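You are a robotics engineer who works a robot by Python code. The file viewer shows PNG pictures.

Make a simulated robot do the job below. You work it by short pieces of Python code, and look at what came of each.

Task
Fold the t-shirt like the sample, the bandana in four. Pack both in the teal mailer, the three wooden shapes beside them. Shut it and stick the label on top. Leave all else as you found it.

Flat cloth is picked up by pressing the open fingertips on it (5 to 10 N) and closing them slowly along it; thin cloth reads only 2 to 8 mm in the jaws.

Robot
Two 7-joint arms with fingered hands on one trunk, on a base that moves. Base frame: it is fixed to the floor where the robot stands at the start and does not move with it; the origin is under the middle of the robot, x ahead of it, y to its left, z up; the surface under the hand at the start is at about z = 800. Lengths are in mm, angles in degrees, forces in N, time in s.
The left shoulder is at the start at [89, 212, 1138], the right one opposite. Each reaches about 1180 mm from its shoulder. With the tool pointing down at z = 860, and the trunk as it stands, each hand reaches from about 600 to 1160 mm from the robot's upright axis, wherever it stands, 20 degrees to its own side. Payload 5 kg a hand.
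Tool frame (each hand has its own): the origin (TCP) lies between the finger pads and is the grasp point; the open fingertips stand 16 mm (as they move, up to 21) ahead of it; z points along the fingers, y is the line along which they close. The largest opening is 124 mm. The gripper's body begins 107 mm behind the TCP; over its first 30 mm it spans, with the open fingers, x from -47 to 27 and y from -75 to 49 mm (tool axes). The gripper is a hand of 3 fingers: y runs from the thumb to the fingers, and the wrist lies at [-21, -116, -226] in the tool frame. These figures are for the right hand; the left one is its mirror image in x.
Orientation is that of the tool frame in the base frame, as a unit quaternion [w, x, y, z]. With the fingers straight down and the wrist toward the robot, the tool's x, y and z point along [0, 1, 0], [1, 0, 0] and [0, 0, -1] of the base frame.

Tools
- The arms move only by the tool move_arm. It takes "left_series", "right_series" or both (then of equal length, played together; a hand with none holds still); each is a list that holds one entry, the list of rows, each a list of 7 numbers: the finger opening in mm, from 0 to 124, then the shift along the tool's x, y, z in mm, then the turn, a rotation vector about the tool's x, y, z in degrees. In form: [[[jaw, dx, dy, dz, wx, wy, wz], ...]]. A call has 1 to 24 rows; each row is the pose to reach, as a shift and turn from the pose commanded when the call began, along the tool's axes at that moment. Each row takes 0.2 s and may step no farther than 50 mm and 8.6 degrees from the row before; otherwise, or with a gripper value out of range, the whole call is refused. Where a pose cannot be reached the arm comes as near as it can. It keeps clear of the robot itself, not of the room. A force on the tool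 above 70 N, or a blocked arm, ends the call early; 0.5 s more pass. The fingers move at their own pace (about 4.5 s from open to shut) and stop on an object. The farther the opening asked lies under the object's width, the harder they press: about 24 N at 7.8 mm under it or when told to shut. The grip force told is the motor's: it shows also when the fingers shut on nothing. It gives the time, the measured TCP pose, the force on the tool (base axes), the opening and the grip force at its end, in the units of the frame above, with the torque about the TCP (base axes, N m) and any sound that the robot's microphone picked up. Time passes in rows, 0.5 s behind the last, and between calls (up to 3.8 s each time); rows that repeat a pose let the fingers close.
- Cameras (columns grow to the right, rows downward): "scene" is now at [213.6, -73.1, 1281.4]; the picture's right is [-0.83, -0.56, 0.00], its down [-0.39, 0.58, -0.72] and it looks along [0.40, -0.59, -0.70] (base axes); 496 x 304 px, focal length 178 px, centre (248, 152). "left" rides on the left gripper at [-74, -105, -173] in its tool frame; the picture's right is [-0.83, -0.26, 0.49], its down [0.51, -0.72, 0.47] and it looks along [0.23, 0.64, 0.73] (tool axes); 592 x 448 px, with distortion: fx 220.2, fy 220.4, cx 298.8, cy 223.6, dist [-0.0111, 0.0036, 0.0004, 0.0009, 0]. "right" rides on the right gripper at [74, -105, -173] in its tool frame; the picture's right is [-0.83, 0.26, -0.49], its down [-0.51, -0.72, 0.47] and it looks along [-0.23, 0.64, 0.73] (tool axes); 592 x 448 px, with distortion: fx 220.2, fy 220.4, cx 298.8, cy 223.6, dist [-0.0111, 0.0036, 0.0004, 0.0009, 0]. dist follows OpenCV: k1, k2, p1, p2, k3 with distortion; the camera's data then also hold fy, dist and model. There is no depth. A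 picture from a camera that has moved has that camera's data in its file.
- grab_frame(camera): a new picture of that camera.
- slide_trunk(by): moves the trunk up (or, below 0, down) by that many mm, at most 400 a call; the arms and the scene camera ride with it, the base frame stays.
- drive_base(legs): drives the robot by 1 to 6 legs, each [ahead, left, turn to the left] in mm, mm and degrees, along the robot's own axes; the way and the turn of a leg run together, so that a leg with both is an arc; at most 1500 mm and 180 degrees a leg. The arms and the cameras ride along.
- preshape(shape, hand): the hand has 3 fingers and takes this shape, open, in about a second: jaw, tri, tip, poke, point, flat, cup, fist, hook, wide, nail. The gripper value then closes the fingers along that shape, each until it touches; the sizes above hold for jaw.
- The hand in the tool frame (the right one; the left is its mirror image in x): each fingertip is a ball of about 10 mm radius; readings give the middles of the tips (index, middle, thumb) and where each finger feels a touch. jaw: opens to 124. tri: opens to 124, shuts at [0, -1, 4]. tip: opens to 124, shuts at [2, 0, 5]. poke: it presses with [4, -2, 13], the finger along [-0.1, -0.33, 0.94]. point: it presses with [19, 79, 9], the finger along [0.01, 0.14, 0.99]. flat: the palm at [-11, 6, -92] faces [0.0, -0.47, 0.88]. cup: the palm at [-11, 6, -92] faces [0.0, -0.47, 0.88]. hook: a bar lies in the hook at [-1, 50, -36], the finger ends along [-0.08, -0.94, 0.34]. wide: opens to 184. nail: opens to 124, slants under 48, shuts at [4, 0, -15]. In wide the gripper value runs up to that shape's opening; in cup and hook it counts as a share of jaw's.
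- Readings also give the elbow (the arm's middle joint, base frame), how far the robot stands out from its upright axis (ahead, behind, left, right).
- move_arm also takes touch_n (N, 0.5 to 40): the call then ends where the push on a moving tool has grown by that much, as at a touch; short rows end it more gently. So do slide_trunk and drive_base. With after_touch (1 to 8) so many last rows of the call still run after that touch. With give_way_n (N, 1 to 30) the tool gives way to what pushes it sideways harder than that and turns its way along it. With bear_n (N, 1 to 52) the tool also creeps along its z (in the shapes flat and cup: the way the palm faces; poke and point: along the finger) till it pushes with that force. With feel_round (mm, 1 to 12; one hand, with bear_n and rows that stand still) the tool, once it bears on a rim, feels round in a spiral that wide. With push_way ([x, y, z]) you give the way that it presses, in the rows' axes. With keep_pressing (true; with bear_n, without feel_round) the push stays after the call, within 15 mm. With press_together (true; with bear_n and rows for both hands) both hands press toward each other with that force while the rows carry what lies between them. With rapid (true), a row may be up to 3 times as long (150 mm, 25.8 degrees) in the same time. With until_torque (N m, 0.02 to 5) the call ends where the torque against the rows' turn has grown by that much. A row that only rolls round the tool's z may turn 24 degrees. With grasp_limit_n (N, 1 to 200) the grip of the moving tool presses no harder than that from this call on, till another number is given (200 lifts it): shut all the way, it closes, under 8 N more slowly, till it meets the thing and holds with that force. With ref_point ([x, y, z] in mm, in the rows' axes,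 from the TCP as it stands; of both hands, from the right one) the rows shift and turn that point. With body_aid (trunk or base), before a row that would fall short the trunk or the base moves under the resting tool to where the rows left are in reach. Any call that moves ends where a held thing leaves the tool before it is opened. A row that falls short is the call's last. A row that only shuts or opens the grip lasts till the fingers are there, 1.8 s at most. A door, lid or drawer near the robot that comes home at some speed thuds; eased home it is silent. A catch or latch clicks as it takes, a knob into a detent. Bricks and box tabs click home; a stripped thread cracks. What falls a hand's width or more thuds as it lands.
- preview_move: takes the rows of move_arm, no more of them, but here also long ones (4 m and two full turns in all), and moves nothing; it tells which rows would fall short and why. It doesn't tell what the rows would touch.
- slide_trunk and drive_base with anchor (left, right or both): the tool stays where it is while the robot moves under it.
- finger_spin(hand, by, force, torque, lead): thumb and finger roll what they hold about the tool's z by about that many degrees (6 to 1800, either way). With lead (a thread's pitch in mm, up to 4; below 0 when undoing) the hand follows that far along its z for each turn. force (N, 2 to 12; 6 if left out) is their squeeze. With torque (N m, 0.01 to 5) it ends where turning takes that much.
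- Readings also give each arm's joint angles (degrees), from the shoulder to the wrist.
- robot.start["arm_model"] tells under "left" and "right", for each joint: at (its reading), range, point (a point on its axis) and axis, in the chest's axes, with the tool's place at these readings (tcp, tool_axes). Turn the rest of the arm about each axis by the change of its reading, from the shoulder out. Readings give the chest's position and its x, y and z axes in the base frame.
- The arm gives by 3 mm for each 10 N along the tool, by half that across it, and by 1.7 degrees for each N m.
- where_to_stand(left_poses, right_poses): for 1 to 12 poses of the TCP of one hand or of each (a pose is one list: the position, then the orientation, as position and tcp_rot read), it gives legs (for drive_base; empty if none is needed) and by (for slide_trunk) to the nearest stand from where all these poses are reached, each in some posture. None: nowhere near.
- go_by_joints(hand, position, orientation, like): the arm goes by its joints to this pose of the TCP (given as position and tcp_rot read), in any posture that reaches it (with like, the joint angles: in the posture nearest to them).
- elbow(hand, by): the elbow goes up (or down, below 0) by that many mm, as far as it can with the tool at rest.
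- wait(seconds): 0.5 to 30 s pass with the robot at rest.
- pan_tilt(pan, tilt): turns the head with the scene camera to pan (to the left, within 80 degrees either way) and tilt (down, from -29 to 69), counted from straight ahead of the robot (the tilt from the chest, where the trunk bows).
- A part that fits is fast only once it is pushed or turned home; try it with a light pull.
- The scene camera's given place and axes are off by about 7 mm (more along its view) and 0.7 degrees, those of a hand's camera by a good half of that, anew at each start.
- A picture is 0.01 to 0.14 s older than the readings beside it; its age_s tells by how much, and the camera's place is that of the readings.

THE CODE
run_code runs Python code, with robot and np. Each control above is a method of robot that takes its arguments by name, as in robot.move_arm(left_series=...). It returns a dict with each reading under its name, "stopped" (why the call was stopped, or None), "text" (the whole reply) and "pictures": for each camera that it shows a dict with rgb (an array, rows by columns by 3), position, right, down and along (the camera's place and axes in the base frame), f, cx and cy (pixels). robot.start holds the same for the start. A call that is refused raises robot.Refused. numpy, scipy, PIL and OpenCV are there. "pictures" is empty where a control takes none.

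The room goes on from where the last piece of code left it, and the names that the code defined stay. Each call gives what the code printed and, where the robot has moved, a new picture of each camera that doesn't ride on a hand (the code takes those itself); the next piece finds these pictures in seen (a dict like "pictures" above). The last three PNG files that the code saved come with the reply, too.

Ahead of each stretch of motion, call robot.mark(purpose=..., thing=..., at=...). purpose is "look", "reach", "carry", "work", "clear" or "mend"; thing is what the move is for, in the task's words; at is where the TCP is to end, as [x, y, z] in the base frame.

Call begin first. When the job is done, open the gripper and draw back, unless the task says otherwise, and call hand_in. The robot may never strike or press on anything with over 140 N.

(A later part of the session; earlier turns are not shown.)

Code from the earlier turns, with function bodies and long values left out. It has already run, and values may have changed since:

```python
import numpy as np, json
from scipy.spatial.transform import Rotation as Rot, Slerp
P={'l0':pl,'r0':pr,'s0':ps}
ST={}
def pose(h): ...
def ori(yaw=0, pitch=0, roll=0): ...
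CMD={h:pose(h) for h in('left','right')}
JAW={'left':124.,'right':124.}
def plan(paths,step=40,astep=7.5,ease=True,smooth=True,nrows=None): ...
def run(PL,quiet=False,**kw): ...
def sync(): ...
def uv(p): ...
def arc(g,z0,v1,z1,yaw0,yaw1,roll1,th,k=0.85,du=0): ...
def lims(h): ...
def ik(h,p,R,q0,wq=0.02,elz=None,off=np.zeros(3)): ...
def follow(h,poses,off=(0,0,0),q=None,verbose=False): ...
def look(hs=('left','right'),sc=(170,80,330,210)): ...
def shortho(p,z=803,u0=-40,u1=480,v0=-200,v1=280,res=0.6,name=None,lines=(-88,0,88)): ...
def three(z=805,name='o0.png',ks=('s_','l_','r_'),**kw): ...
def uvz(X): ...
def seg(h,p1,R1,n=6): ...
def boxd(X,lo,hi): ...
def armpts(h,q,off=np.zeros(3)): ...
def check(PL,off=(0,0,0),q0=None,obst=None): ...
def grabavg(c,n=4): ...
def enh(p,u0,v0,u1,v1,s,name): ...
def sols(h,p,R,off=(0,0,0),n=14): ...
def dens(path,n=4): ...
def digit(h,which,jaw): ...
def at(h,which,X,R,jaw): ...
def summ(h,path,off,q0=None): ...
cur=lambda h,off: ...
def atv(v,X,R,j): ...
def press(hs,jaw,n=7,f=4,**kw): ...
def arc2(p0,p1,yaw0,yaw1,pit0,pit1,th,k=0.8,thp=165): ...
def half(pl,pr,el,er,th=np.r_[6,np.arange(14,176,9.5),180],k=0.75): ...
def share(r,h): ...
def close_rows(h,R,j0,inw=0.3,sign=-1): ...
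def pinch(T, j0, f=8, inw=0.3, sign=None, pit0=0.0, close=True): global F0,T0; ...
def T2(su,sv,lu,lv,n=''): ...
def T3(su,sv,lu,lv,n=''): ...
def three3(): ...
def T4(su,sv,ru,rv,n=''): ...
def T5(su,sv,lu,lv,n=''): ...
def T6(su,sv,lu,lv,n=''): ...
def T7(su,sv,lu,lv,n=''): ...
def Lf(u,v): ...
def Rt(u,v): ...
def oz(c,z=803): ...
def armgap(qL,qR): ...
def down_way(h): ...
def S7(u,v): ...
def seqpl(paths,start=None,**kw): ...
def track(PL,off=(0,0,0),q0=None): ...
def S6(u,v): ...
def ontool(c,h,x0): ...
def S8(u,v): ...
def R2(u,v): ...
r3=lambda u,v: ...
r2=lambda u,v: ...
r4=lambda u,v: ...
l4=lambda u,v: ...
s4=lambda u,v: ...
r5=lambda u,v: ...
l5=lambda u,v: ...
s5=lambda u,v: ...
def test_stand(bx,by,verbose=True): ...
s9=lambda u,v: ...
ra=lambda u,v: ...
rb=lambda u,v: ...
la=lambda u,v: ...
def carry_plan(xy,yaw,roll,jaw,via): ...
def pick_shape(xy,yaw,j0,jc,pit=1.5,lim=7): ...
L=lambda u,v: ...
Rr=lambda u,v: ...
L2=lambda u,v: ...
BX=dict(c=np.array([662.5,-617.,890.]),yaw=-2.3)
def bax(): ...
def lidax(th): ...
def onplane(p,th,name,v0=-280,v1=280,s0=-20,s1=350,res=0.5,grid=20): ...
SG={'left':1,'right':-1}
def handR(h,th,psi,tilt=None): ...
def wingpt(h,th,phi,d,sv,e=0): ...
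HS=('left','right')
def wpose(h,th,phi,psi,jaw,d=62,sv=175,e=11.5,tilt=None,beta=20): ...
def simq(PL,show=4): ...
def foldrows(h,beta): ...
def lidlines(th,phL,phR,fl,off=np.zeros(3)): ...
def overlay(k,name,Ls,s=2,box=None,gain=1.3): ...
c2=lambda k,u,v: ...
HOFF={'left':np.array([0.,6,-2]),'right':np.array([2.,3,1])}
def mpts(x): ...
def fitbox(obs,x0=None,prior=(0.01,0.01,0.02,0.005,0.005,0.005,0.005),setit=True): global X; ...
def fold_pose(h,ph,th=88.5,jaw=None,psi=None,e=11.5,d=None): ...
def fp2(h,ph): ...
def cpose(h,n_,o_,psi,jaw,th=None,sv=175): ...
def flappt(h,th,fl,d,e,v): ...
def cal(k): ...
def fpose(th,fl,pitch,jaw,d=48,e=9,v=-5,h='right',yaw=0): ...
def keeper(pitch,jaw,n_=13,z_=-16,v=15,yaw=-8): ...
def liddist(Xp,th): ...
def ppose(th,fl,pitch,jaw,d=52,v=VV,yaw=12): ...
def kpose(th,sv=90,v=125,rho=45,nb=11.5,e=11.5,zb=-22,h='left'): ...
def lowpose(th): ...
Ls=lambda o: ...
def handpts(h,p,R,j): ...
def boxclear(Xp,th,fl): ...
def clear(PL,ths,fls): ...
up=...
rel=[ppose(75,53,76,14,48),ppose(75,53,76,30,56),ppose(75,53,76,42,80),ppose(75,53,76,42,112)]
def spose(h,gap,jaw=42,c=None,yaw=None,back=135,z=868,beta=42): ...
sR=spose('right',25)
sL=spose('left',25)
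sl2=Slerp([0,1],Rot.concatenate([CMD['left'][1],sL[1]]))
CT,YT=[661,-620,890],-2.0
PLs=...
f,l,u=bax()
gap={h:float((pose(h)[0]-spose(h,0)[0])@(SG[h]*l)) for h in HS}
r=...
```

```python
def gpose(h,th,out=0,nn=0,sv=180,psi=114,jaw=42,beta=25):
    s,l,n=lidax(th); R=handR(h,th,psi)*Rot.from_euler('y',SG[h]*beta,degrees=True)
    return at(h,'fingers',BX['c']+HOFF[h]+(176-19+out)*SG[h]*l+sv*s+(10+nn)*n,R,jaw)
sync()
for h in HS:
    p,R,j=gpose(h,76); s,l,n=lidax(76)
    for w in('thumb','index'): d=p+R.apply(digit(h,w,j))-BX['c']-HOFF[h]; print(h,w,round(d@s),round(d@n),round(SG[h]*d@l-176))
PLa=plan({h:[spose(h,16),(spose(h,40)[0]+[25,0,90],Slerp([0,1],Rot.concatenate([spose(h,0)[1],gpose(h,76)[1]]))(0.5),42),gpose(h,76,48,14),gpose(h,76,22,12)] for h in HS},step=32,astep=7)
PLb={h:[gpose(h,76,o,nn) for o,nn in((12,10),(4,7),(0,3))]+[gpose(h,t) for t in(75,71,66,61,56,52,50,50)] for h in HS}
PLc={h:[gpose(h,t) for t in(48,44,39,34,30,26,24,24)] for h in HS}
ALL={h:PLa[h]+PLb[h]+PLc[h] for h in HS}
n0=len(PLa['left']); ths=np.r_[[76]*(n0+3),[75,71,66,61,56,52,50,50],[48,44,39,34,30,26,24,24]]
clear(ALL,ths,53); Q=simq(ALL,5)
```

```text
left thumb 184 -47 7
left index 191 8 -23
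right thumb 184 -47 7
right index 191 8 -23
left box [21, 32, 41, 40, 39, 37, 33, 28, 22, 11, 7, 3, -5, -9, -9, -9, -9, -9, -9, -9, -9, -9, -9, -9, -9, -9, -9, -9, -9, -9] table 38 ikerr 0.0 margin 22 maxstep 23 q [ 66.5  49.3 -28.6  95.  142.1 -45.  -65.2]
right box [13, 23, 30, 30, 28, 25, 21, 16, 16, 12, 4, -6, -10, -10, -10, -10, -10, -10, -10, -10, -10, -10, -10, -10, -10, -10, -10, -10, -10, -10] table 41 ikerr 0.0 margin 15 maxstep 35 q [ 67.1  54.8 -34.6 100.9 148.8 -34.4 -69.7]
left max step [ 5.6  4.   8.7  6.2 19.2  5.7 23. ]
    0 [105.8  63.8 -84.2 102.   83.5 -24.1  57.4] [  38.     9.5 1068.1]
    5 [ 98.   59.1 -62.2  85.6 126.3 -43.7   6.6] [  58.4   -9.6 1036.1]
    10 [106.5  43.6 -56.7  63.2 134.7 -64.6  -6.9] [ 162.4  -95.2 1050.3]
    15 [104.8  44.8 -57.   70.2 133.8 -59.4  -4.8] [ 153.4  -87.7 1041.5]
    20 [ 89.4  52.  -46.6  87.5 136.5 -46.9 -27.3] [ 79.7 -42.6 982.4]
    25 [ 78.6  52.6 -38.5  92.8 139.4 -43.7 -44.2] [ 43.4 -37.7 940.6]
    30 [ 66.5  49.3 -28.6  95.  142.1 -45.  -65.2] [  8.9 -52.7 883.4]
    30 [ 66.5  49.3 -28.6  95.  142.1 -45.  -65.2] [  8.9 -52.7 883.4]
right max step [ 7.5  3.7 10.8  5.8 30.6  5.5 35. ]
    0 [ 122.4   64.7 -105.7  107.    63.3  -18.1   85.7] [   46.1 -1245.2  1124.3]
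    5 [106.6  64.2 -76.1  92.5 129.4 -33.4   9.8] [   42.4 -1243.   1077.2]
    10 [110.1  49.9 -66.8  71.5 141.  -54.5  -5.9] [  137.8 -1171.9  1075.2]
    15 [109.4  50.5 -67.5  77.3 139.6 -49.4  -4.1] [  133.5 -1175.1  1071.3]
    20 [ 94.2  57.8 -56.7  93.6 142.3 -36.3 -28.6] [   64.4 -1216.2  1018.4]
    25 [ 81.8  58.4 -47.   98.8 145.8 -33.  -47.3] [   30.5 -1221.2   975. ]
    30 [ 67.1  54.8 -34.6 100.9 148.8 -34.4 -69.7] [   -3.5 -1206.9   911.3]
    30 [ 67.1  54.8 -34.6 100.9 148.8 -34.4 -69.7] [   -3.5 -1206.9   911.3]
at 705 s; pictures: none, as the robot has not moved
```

```python
robot.mark(purpose='reach',thing='teal mailer (lid wings)',at=[float(v) for v in gpose('right',76)[0]])
r=run(PLa); Fb={h:np.array(r[h+'_wrist_force']) for h in HS}
P['r44']=grabavg('right',2); P['l44']=grabavg('left',2)
ok=not r['stopped'] and all(np.linalg.norm(Fb[h])<3.5 for h in HS) and not r.get('left_touch') and not r.get('right_touch')
if ok:
    robot.mark(purpose='work',thing='teal mailer (lid)',at=[float(v) for v in gpose('right',24)[0]])
    r=run(PLb); print(r.get('left_touch'),r.get('right_touch'))
P['s45']=grabavg('scene',4); P['r45']=grabavg('right',3); P['l45']=grabavg('left',3)
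th=50 if ok else 76
overlay('s45','s.png',lidlines(th,96,96,53),5,(120,10,350,185)); overlay('r45','r.png',lidlines(th,96,96,53,HOFF['right']),2); overlay('l45','l.png',lidlines(th,96,96,53,HOFF['left']),2)
```

```text
t 707.6 stopped: None
  left [619.1, -418.6, 1066.9] F [-0.1, 0.3, -0.6] open 41.2 grip 0.1 J [106.9, 43.8, -57.9, 64.9, 134.6, -62.5, -5.6] elb [162.1, -95.1, 1051.1]
  right [607.4, -807.2, 1070.2] F [0.0, 1.4, 1.7] open 42.8 grip 0.0 J [111.9, 50.0, -70.2, 72.8, 142.8, -51.7, -5.9] elb [139.0, -1172.0, 1082.9]
  > left joints allow a turn about the tool's z of: [60.0, -130.0]
  > right joints allow a turn about the tool's z of: [140.0, -80.0]
  > stops so far: 1
t 710.2 stopped: None
  left [536.1, -438.3, 1019.6] F [0.3, 0.5, -0.2] open 41.2 grip 0.0 J [88.9, 53.0, -47.4, 88.7, 138.4, -44.9, -30.4] elb [73.0, -37.9, 982.1]
  right [525.4, -782.1, 1023.3] F [1.1, 0.4, 2.1] open 42.6 grip 0.0 J [92.8, 58.1, -55.7, 94.9, 142.5, -34.9, -30.8] elb [58.9, -1217.8, 1013.1]
  > left_touch: [[-9.7, 22.8, 8.4], -, [-4.1, -27.5, 11.4]]
  > right_touch: [[10.7, 22.7, 7.9], -, [4.5, -26.9, 12.3]]
  > left joints allow a turn about the tool's z of: [140.0, -210.0]
  > right joints allow a turn about the tool's z of: [210.0, -150.0]
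  > stops so far: 1
[[-9.7, 22.8, 8.4], None, [-4.1, -27.5, 11.4]] [[10.7, 22.7, 7.9], None, [4.5, -26.9, 12.3]]
at 710 s; pictures: scene, s.png, r.png, l.png
```

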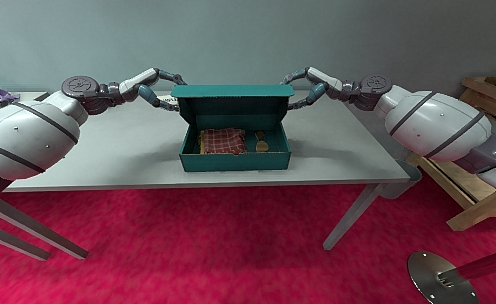

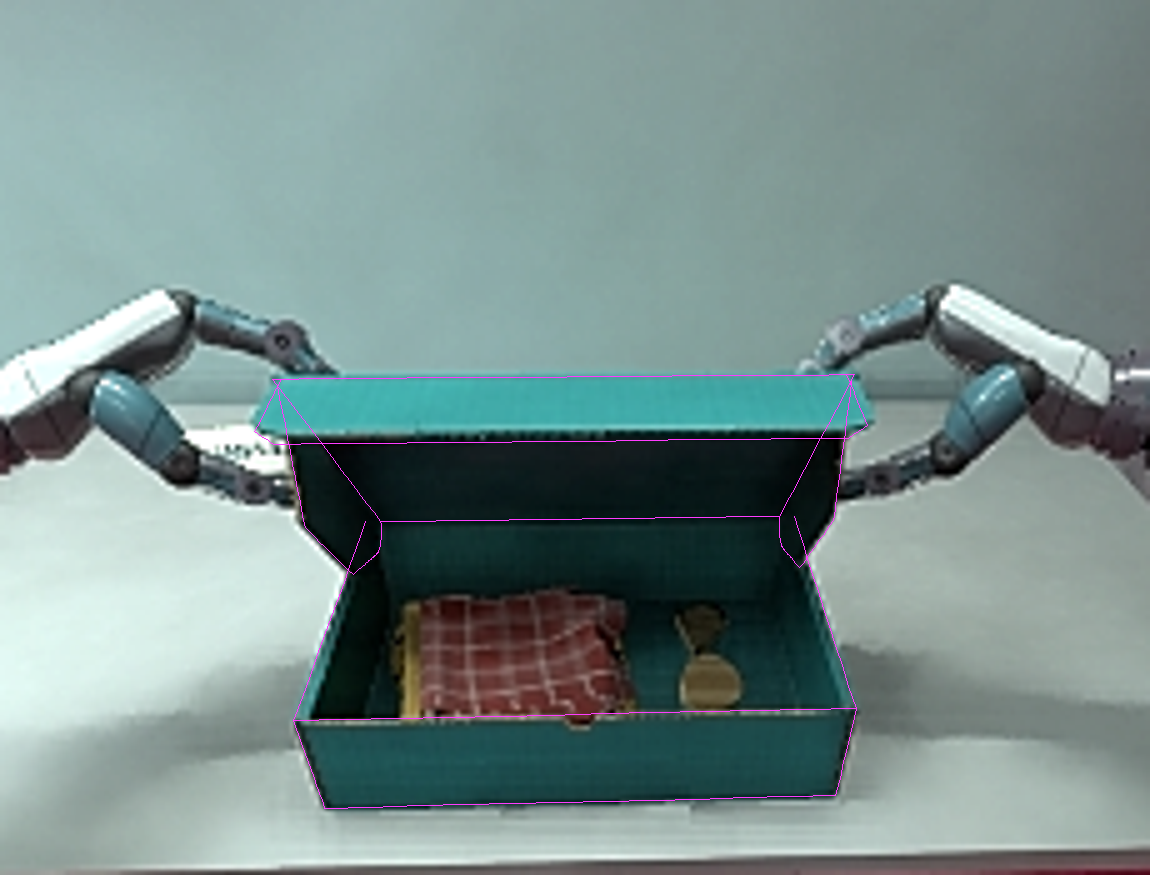

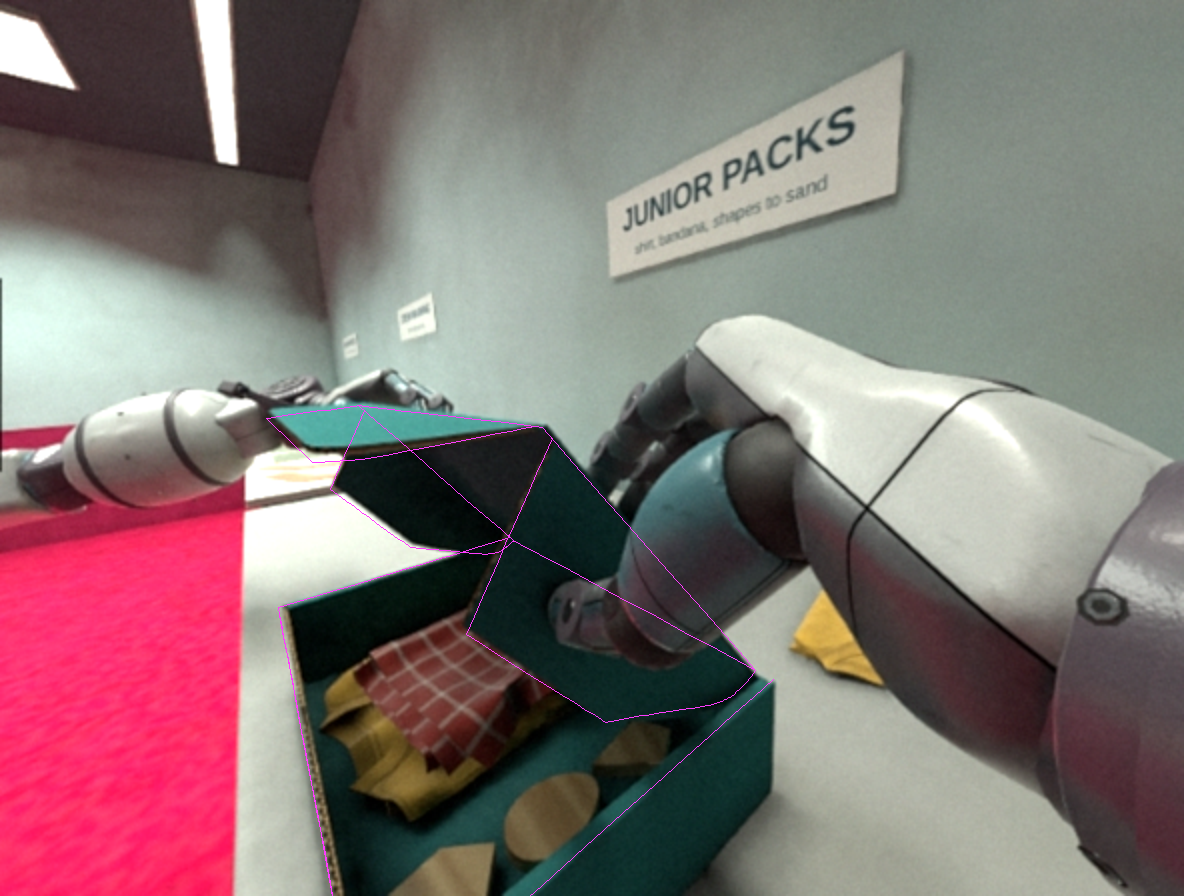

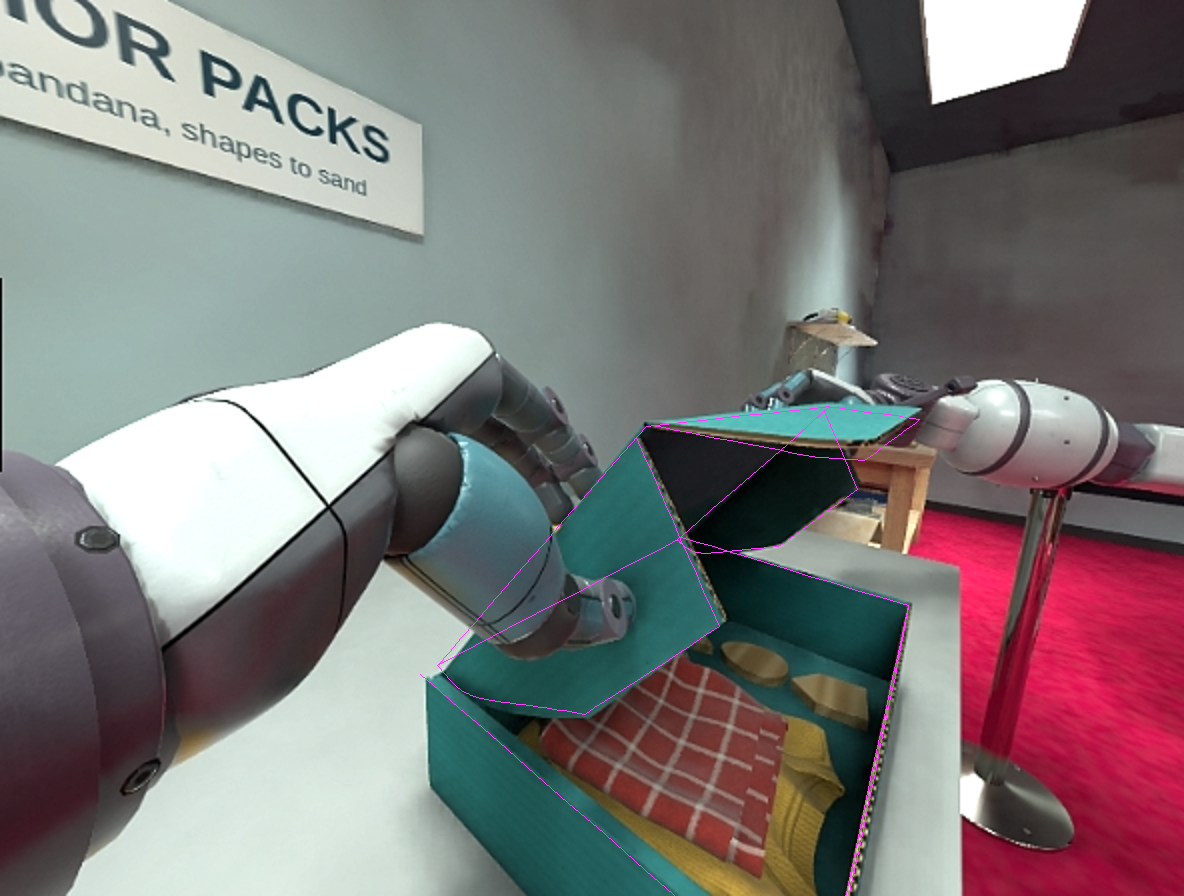

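```python
r=run(PLc); print(r.get('left_touch'),r.get('right_touch'))
P['s46']=grabavg('scene',4); P['r46']=grabavg('right',3); P['l46']=grabavg('left',3)
th=24
overlay('s46','s.png',lidlines(th,96,96,51),5,(120,30,350,205)); overlay('r46','r.png',lidlines(th,96,96,51,HOFF['right']),2); overlay('l46','l.png',lidlines(th,96,96,51,HOFF['left']),2)
```

```text
t 712.2 stopped: None
  left [491.8, -437.2, 948.5] F [-0.1, 0.6, 0.5] open 41.2 grip 0.7 J [66.3, 48.7, -27.7, 95.2, 140.6, -44.9, -64.0] elb [8.9, -56.1, 877.8]
  right [481.3, -781.1, 952.0] F [-0.6, -0.2, 2.7] open 38.6 grip 0.4 J [64.6, 52.2, -29.7, 101.1, 141.8, -35.9, -64.1] elb [-5.1, -1195.0, 889.9]
  > left_touch: [[-9.7, 20.8, 8.2], -, [-4.2, -26.1, 11.0]]
  > right_touch: [[10.3, 21.2, 7.3], -, [3.4, -22.3, 10.8]]
  > left joints allow a turn about the tool's z of: [140.0, -40.0]
  > right joints allow a turn about the tool's z of: [30.0, -150.0]
  > stops so far: 1
[[-9.7, 20.8, 8.2], None, [-4.2, -26.1, 11.0]] [[10.3, 21.2, 7.3], None, [3.4, -22.3, 10.8]]
at 712 s; pictures: scene, s.png, r.png, l.png
```

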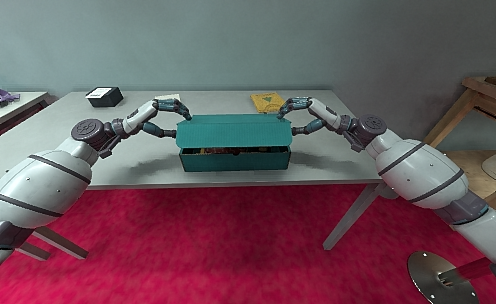

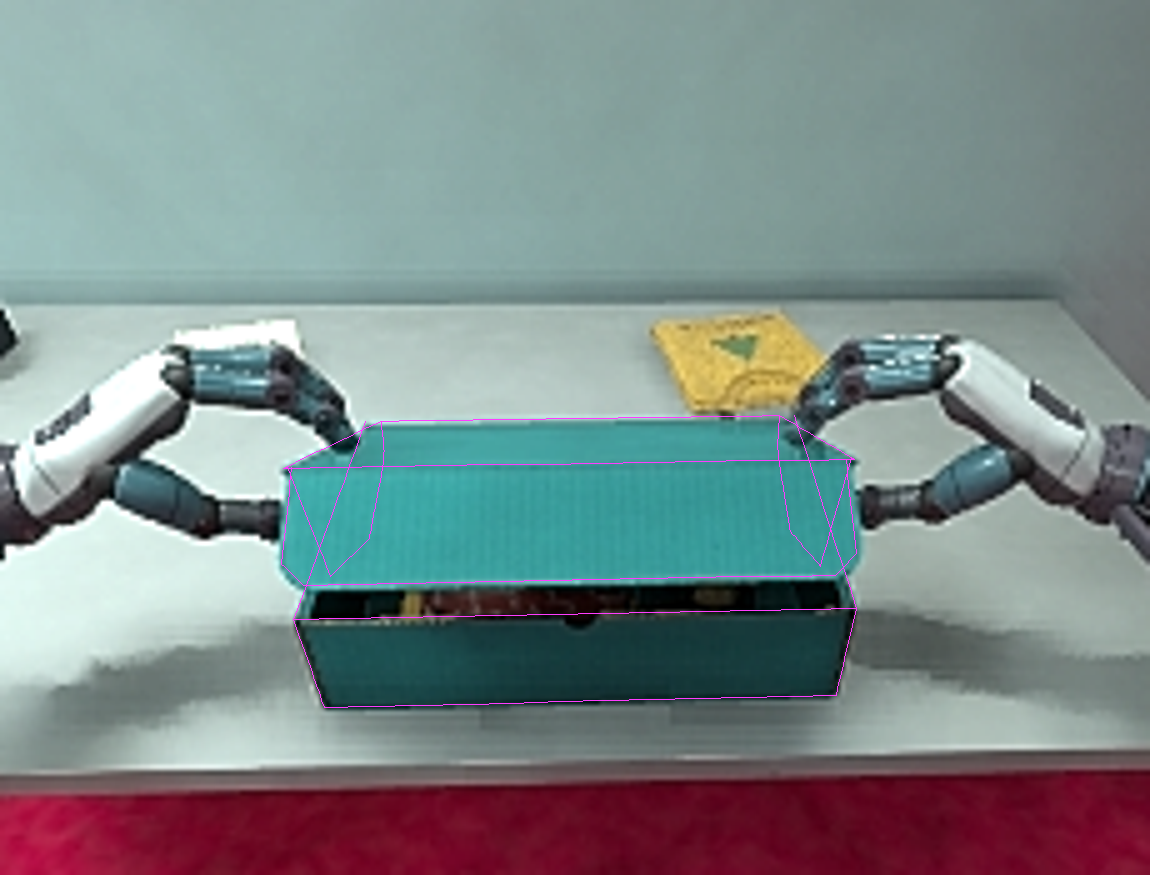

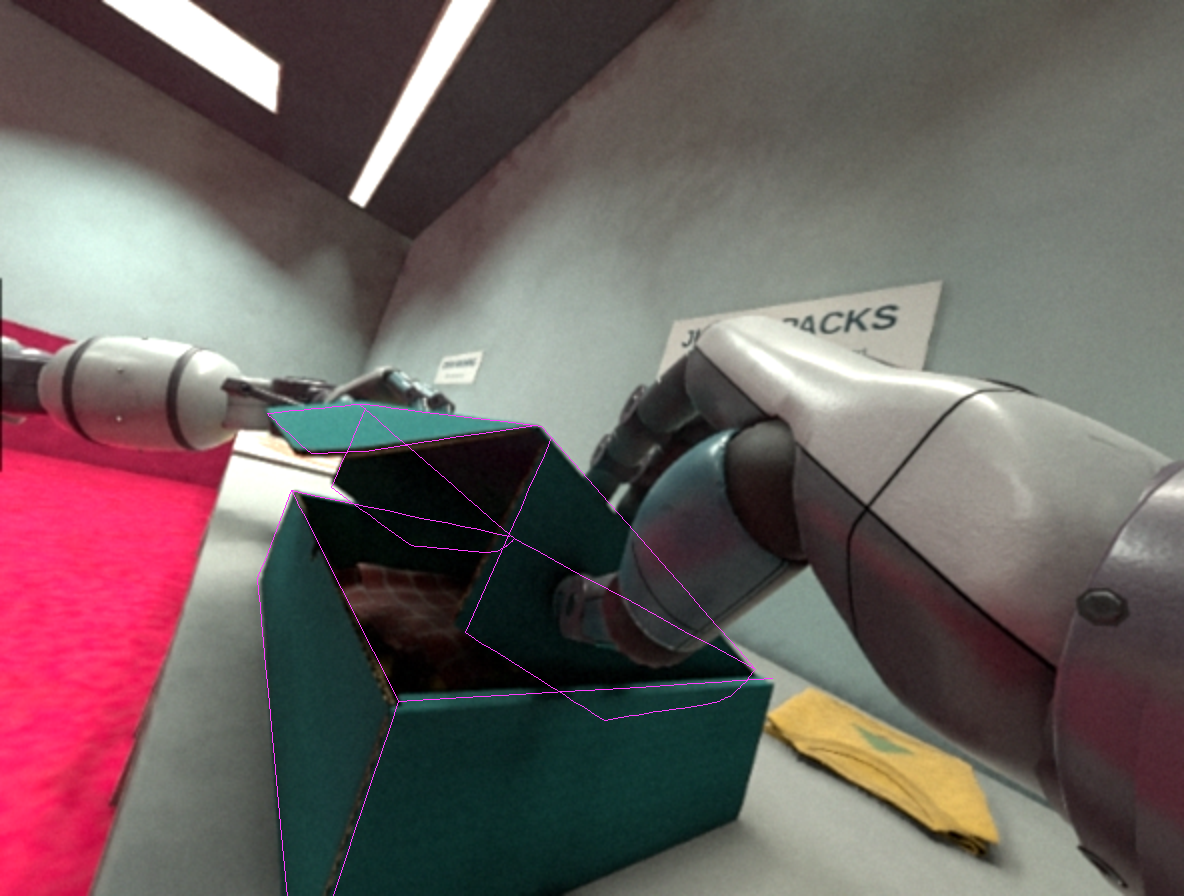

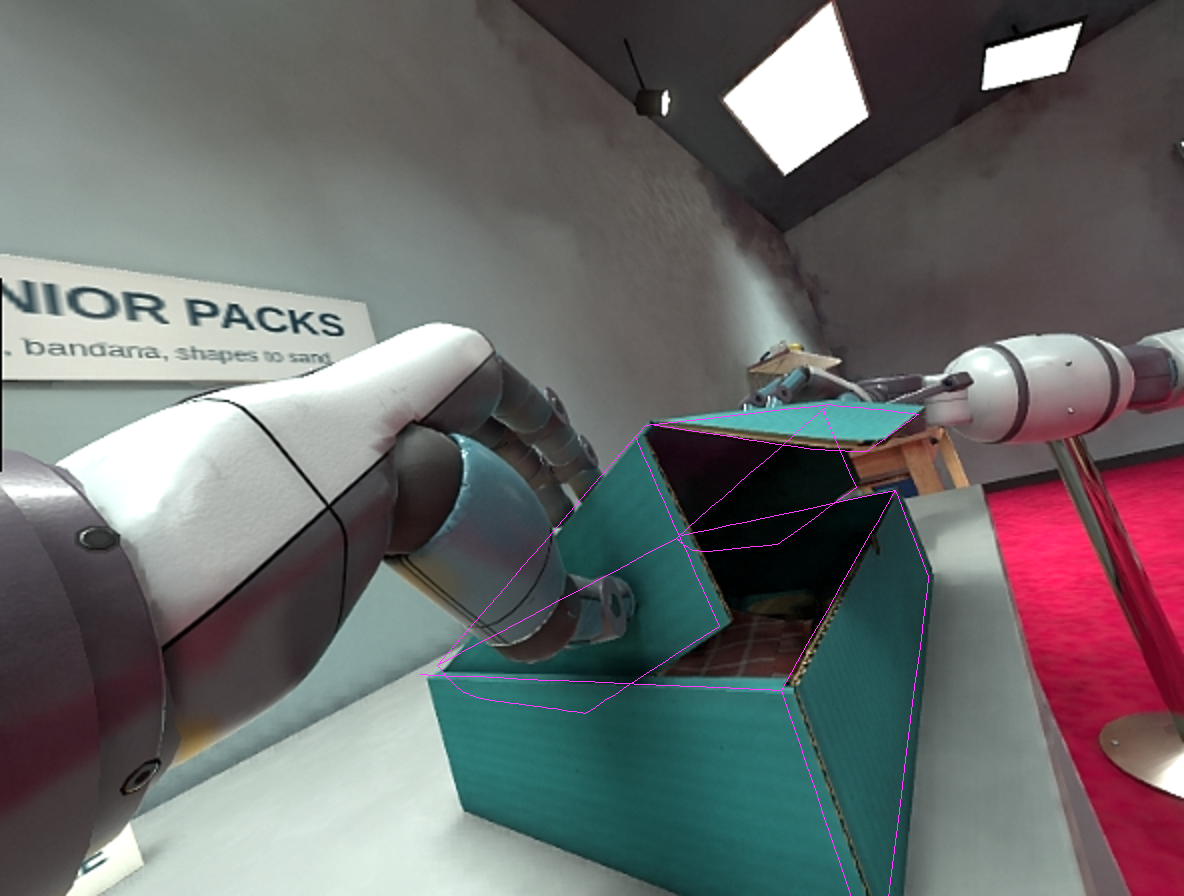

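```python
P['s47']=grabavg('scene'); P['l47']=grabavg('left'); P['r47']=grabavg('right')
Ls=lidlines(24,90,90,51)
overlay('s47','a.png',Ls,3)
overlay('l47','b.png',Ls,2)
overlay('r47','c.png',Ls,2)
```

```text
at 712 s; pictures: a.png, b.png, c.png
```

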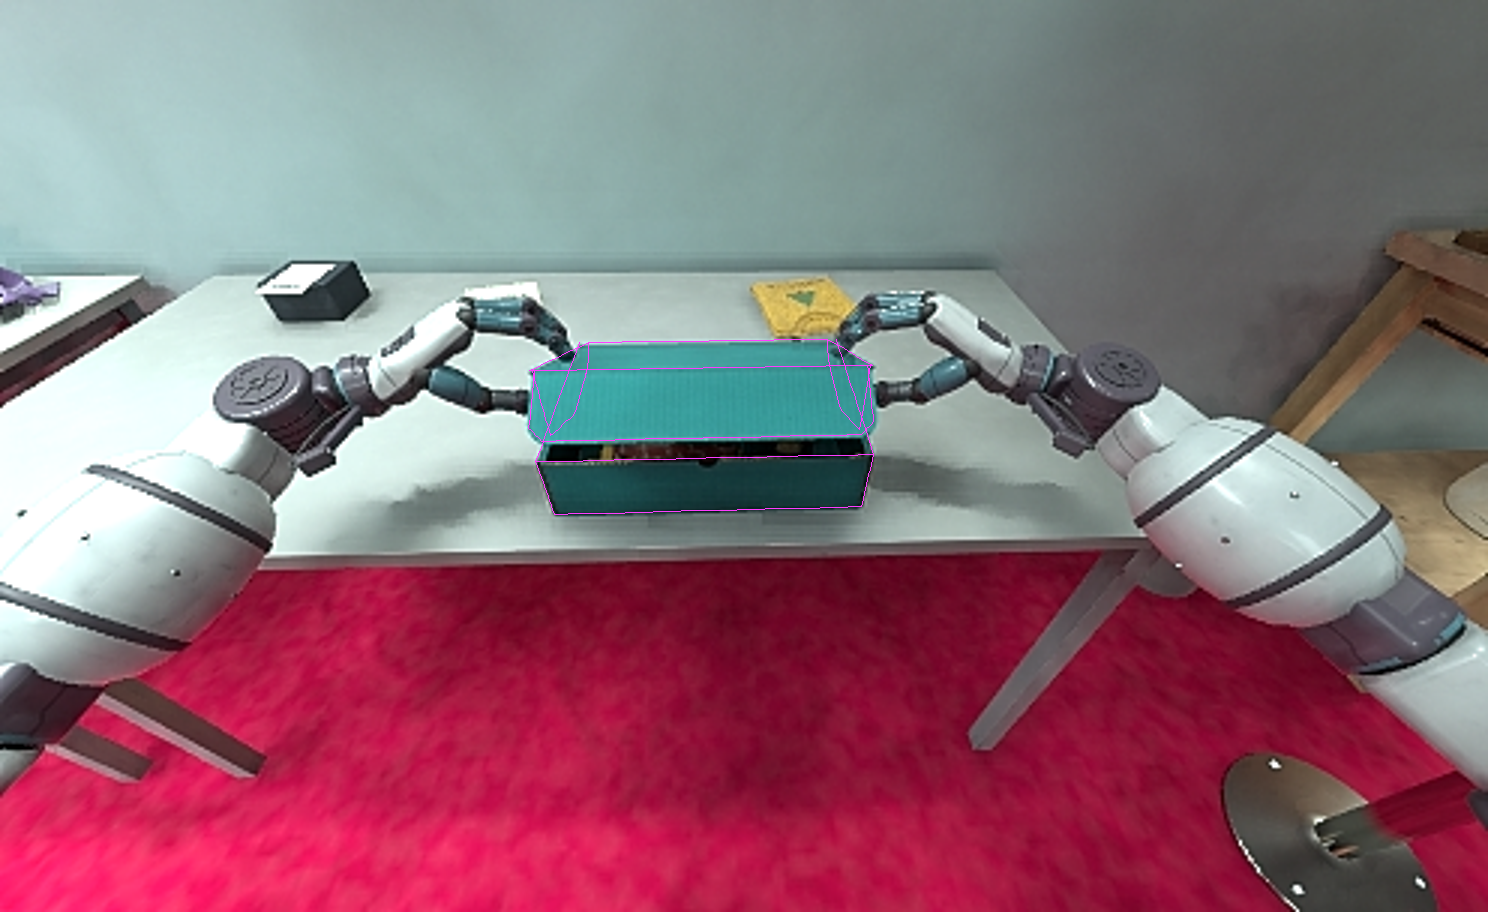

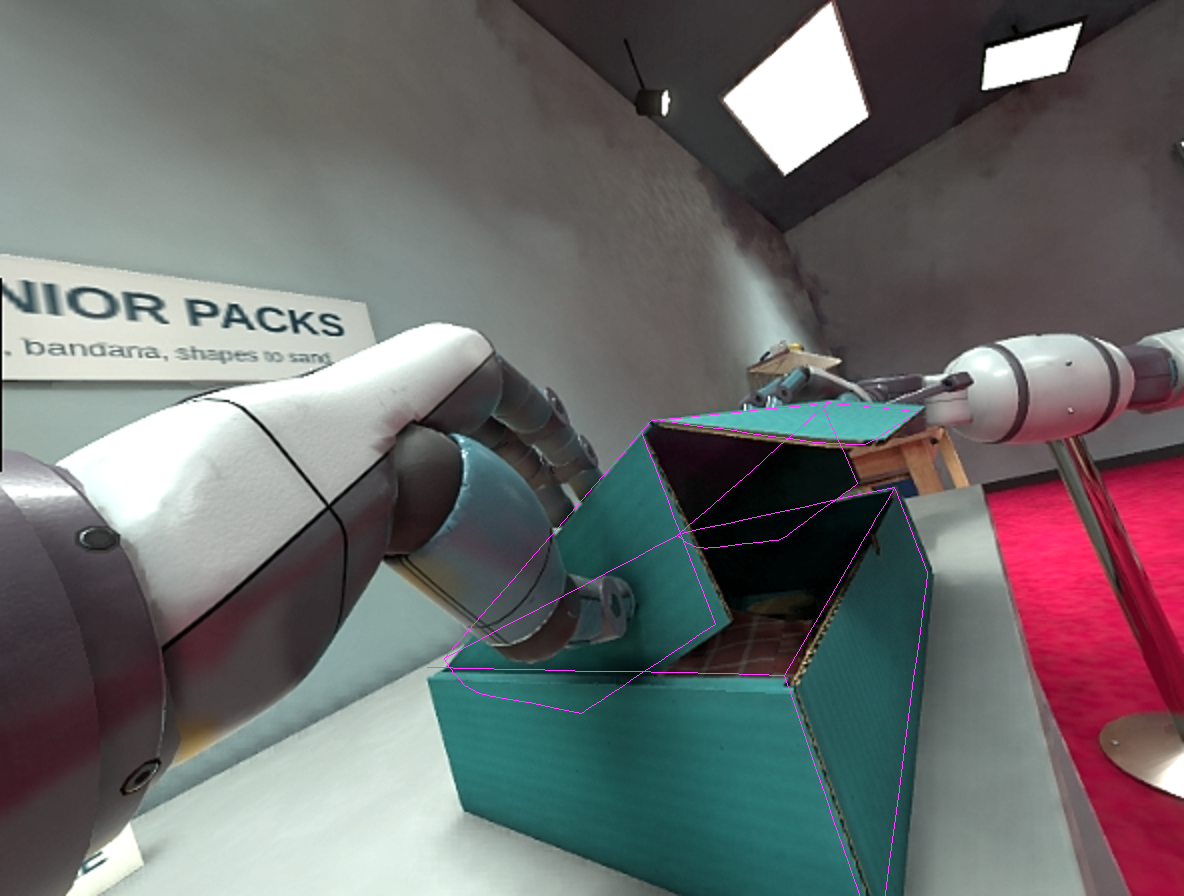

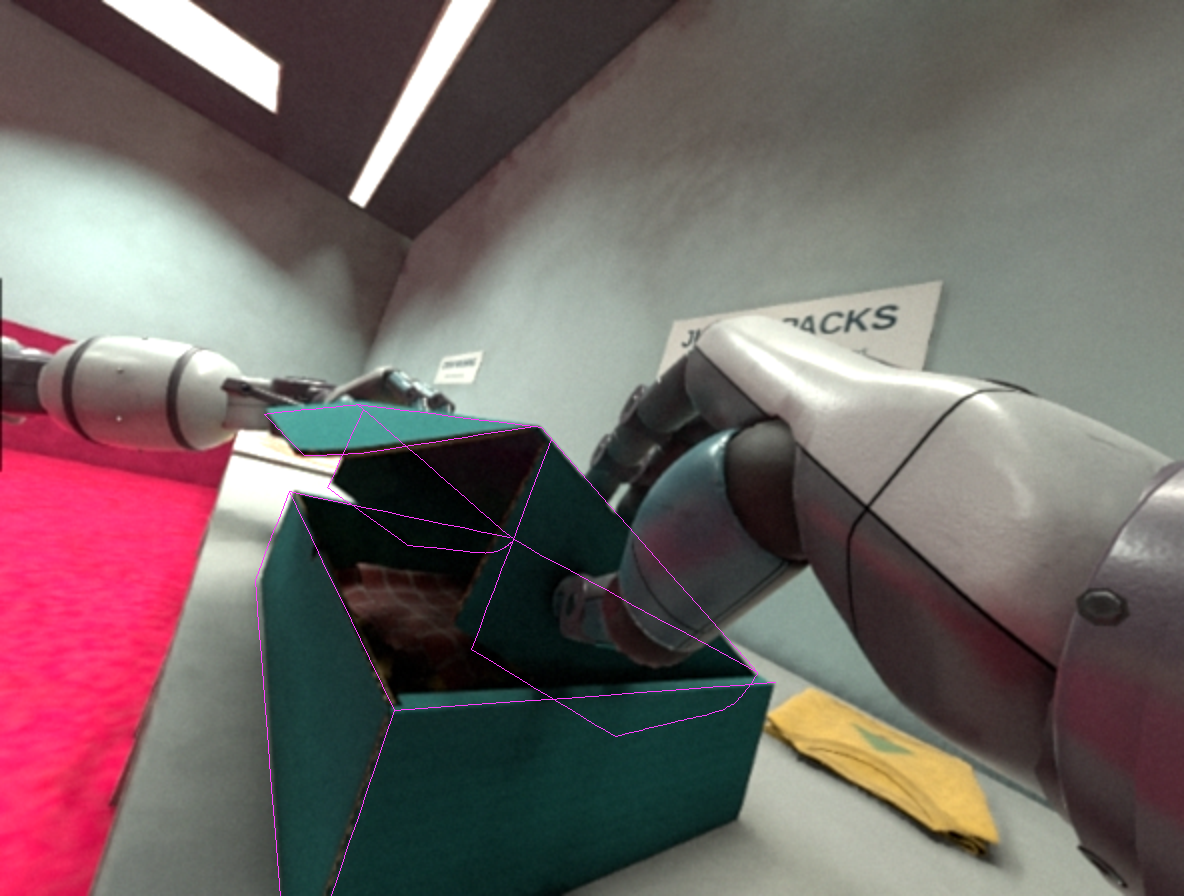

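```python
np.set_printoptions(precision=1,suppress=True,linewidth=160)
print(ST['left_wrist_force'],ST['right_wrist_force'])
K=kpose(24); print(K[0],K[1].as_matrix(),K[2])
G=gpose('left',24); print(G[0],G[1].as_matrix(), CMD['left'][0], JAW)
print(np.degrees((G[1].inv()*K[1]).magnitude()))
K1=kpose(24,nb=26,e=30,zb=-4); print(K1[0],K1[2])
sl=Slerp([0,1],Rot.concatenate([G[1],K1[1]]))
g1=gpose('left',24,out=6); g2=gpose('left',24,out=18,nn=30)
mid=(g2[0]*0.5+K1[0]*0.5+np.array([0,15,45]),sl(0.6),70)
PLa=plan({'left':[g1,(g2[0],sl(0.08),48),mid,(K1[0]+np.array([0,0,30]),sl(0.95),K1[2]),K1]},step=35,astep=7)
print(len(PLa['left']))
clear(PLa,24,51); Q=simq(PLa,3)
```

```text
[-0.1, 0.6, 0.5] [-0.6, -0.2, 2.7]
[ 637.2 -486.5  907. ] [[-0.3  0.9 -0.4]
 [ 0.7 -0.  -0.7]
 [-0.6 -0.5 -0.6]] 92.00305068780035
[ 491.  -436.1  948.1] [[ 0.9  0.4  0.2]
 [ 0.4 -0.4 -0.8]
 [-0.2  0.8 -0.5]] [ 491.  -436.1  948.1] {'left': 42, 'right': 42}
96.93022484481418
[ 647.9 -486.8  924.6] 96.98196387229066
15
left box [3, 10, 10, 8, 7, 8, 12, 18, 25, 32, 39, 43, 36, 18, 14] table 73 ikerr 0.0 margin 23 maxstep 11 q [114.5  35.8 -76.1  62.9 106.5 -66.6  44.5]
left max step [ 5.4  4.1  5.6  5.7  5.   4.1 11.3]
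    0 [ 66.3  48.7 -27.7  95.2 140.6 -44.9 -64. ] [  9.3 -55.9 878.5]
    3 [ 77.4  55.1 -38.1  95.3 134.6 -39.2 -40.7] [ 27.2 -24.5 946.4]
    6 [ 93.1  57.1 -54.1  93.8 120.3 -38.   -7.4] [  60.5  -18.1 1011.7]
    9 [105.5  53.1 -64.7  87.6 109.4 -46.9  20.2] [ 107.7  -40.9 1055.1]
    12 [113.6  41.8 -72.   72.7 105.9 -59.   36.8] [ 180.8 -109.9 1082.7]
    15 [114.5  35.8 -76.1  62.9 106.5 -66.6  44.5] [ 210.4 -152.3 1081.4]
    15 [114.5  35.8 -76.1  62.9 106.5 -66.6  44.5] [ 210.4 -152.3 1081.4]
at 712 s; pictures: none, as the robot has not moved
```

```python
g2=gpose('left',24,out=26,nn=26)
mid=(g2[0]*0.5+K1[0]*0.5+np.array([0,22,52]),sl(0.58),70)
PLa=plan({'left':[gpose('left',24,out=8,nn=2),(g2[0],sl(0.06),48),mid,(K1[0]+np.array([0,0,30]),sl(0.95),K1[2]),K1]},step=35,astep=7)
n=len(PLa['left']); gr=gpose('right',24,out=5)
p0=CMD['right'][0]
PLa['right']=[(p0+(gr[0]-p0)*min(1,(i+1)/2),gr[1],42) for i in range(n)]
clear({'left':PLa['left']},24,51); print(track(PLa)[0])
robot.mark(purpose='reach',thing='teal mailer (back wall and lid, to steady it)',at=[float(x) for x in K[0]])
r=run(PLa)
P['s48']=grabavg('scene'); P['l48']=grabavg('left'); P['r48']=grabavg('right')
Ls=lidlines(24,90,90,51)
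overlay('s48','a.png',Ls,3)
overlay('l48','b.png',Ls,2)
overlay('r48','c.png',Ls,2)
```

```text
left box [3, 18, 18, 17, 16, 17, 19, 23, 28, 34, 38, 43, 45, 36, 17, 14] table 71 ikerr 0.0 margin 23 maxstep 11 q [114.4  35.7 -75.8  62.9 106.3 -66.7  44.5]
436.64040539234503
t 715.9 stopped: None
  left [649.2, -486.8, 924.5] F [-0.2, 0.5, -0.3] open 98.8 grip 0.0 J [115.1, 35.7, -77.3, 62.6, 107.7, -66.1, 44.4] elb [210.8, -152.0, 1084.0]
  right [481.2, -785.3, 952.1] F [0.1, 0.1, 2.8] open 39.2 grip 0.6 J [63.9, 51.8, -28.2, 101.0, 140.8, -36.7, -63.2] elb [-6.9, -1193.1, 886.2]
  > right_touch: [[9.4, 21.8, 8.7], -, [3.8, -25.1, 11.5]]
  > left joints allow a turn about the tool's z of: [80.0, -70.0]
  > right joints allow a turn about the tool's z of: [30.0, -150.0]
  > stops so far: 1
at 716 s; pictures: scene, a.png, b.png, c.png
```

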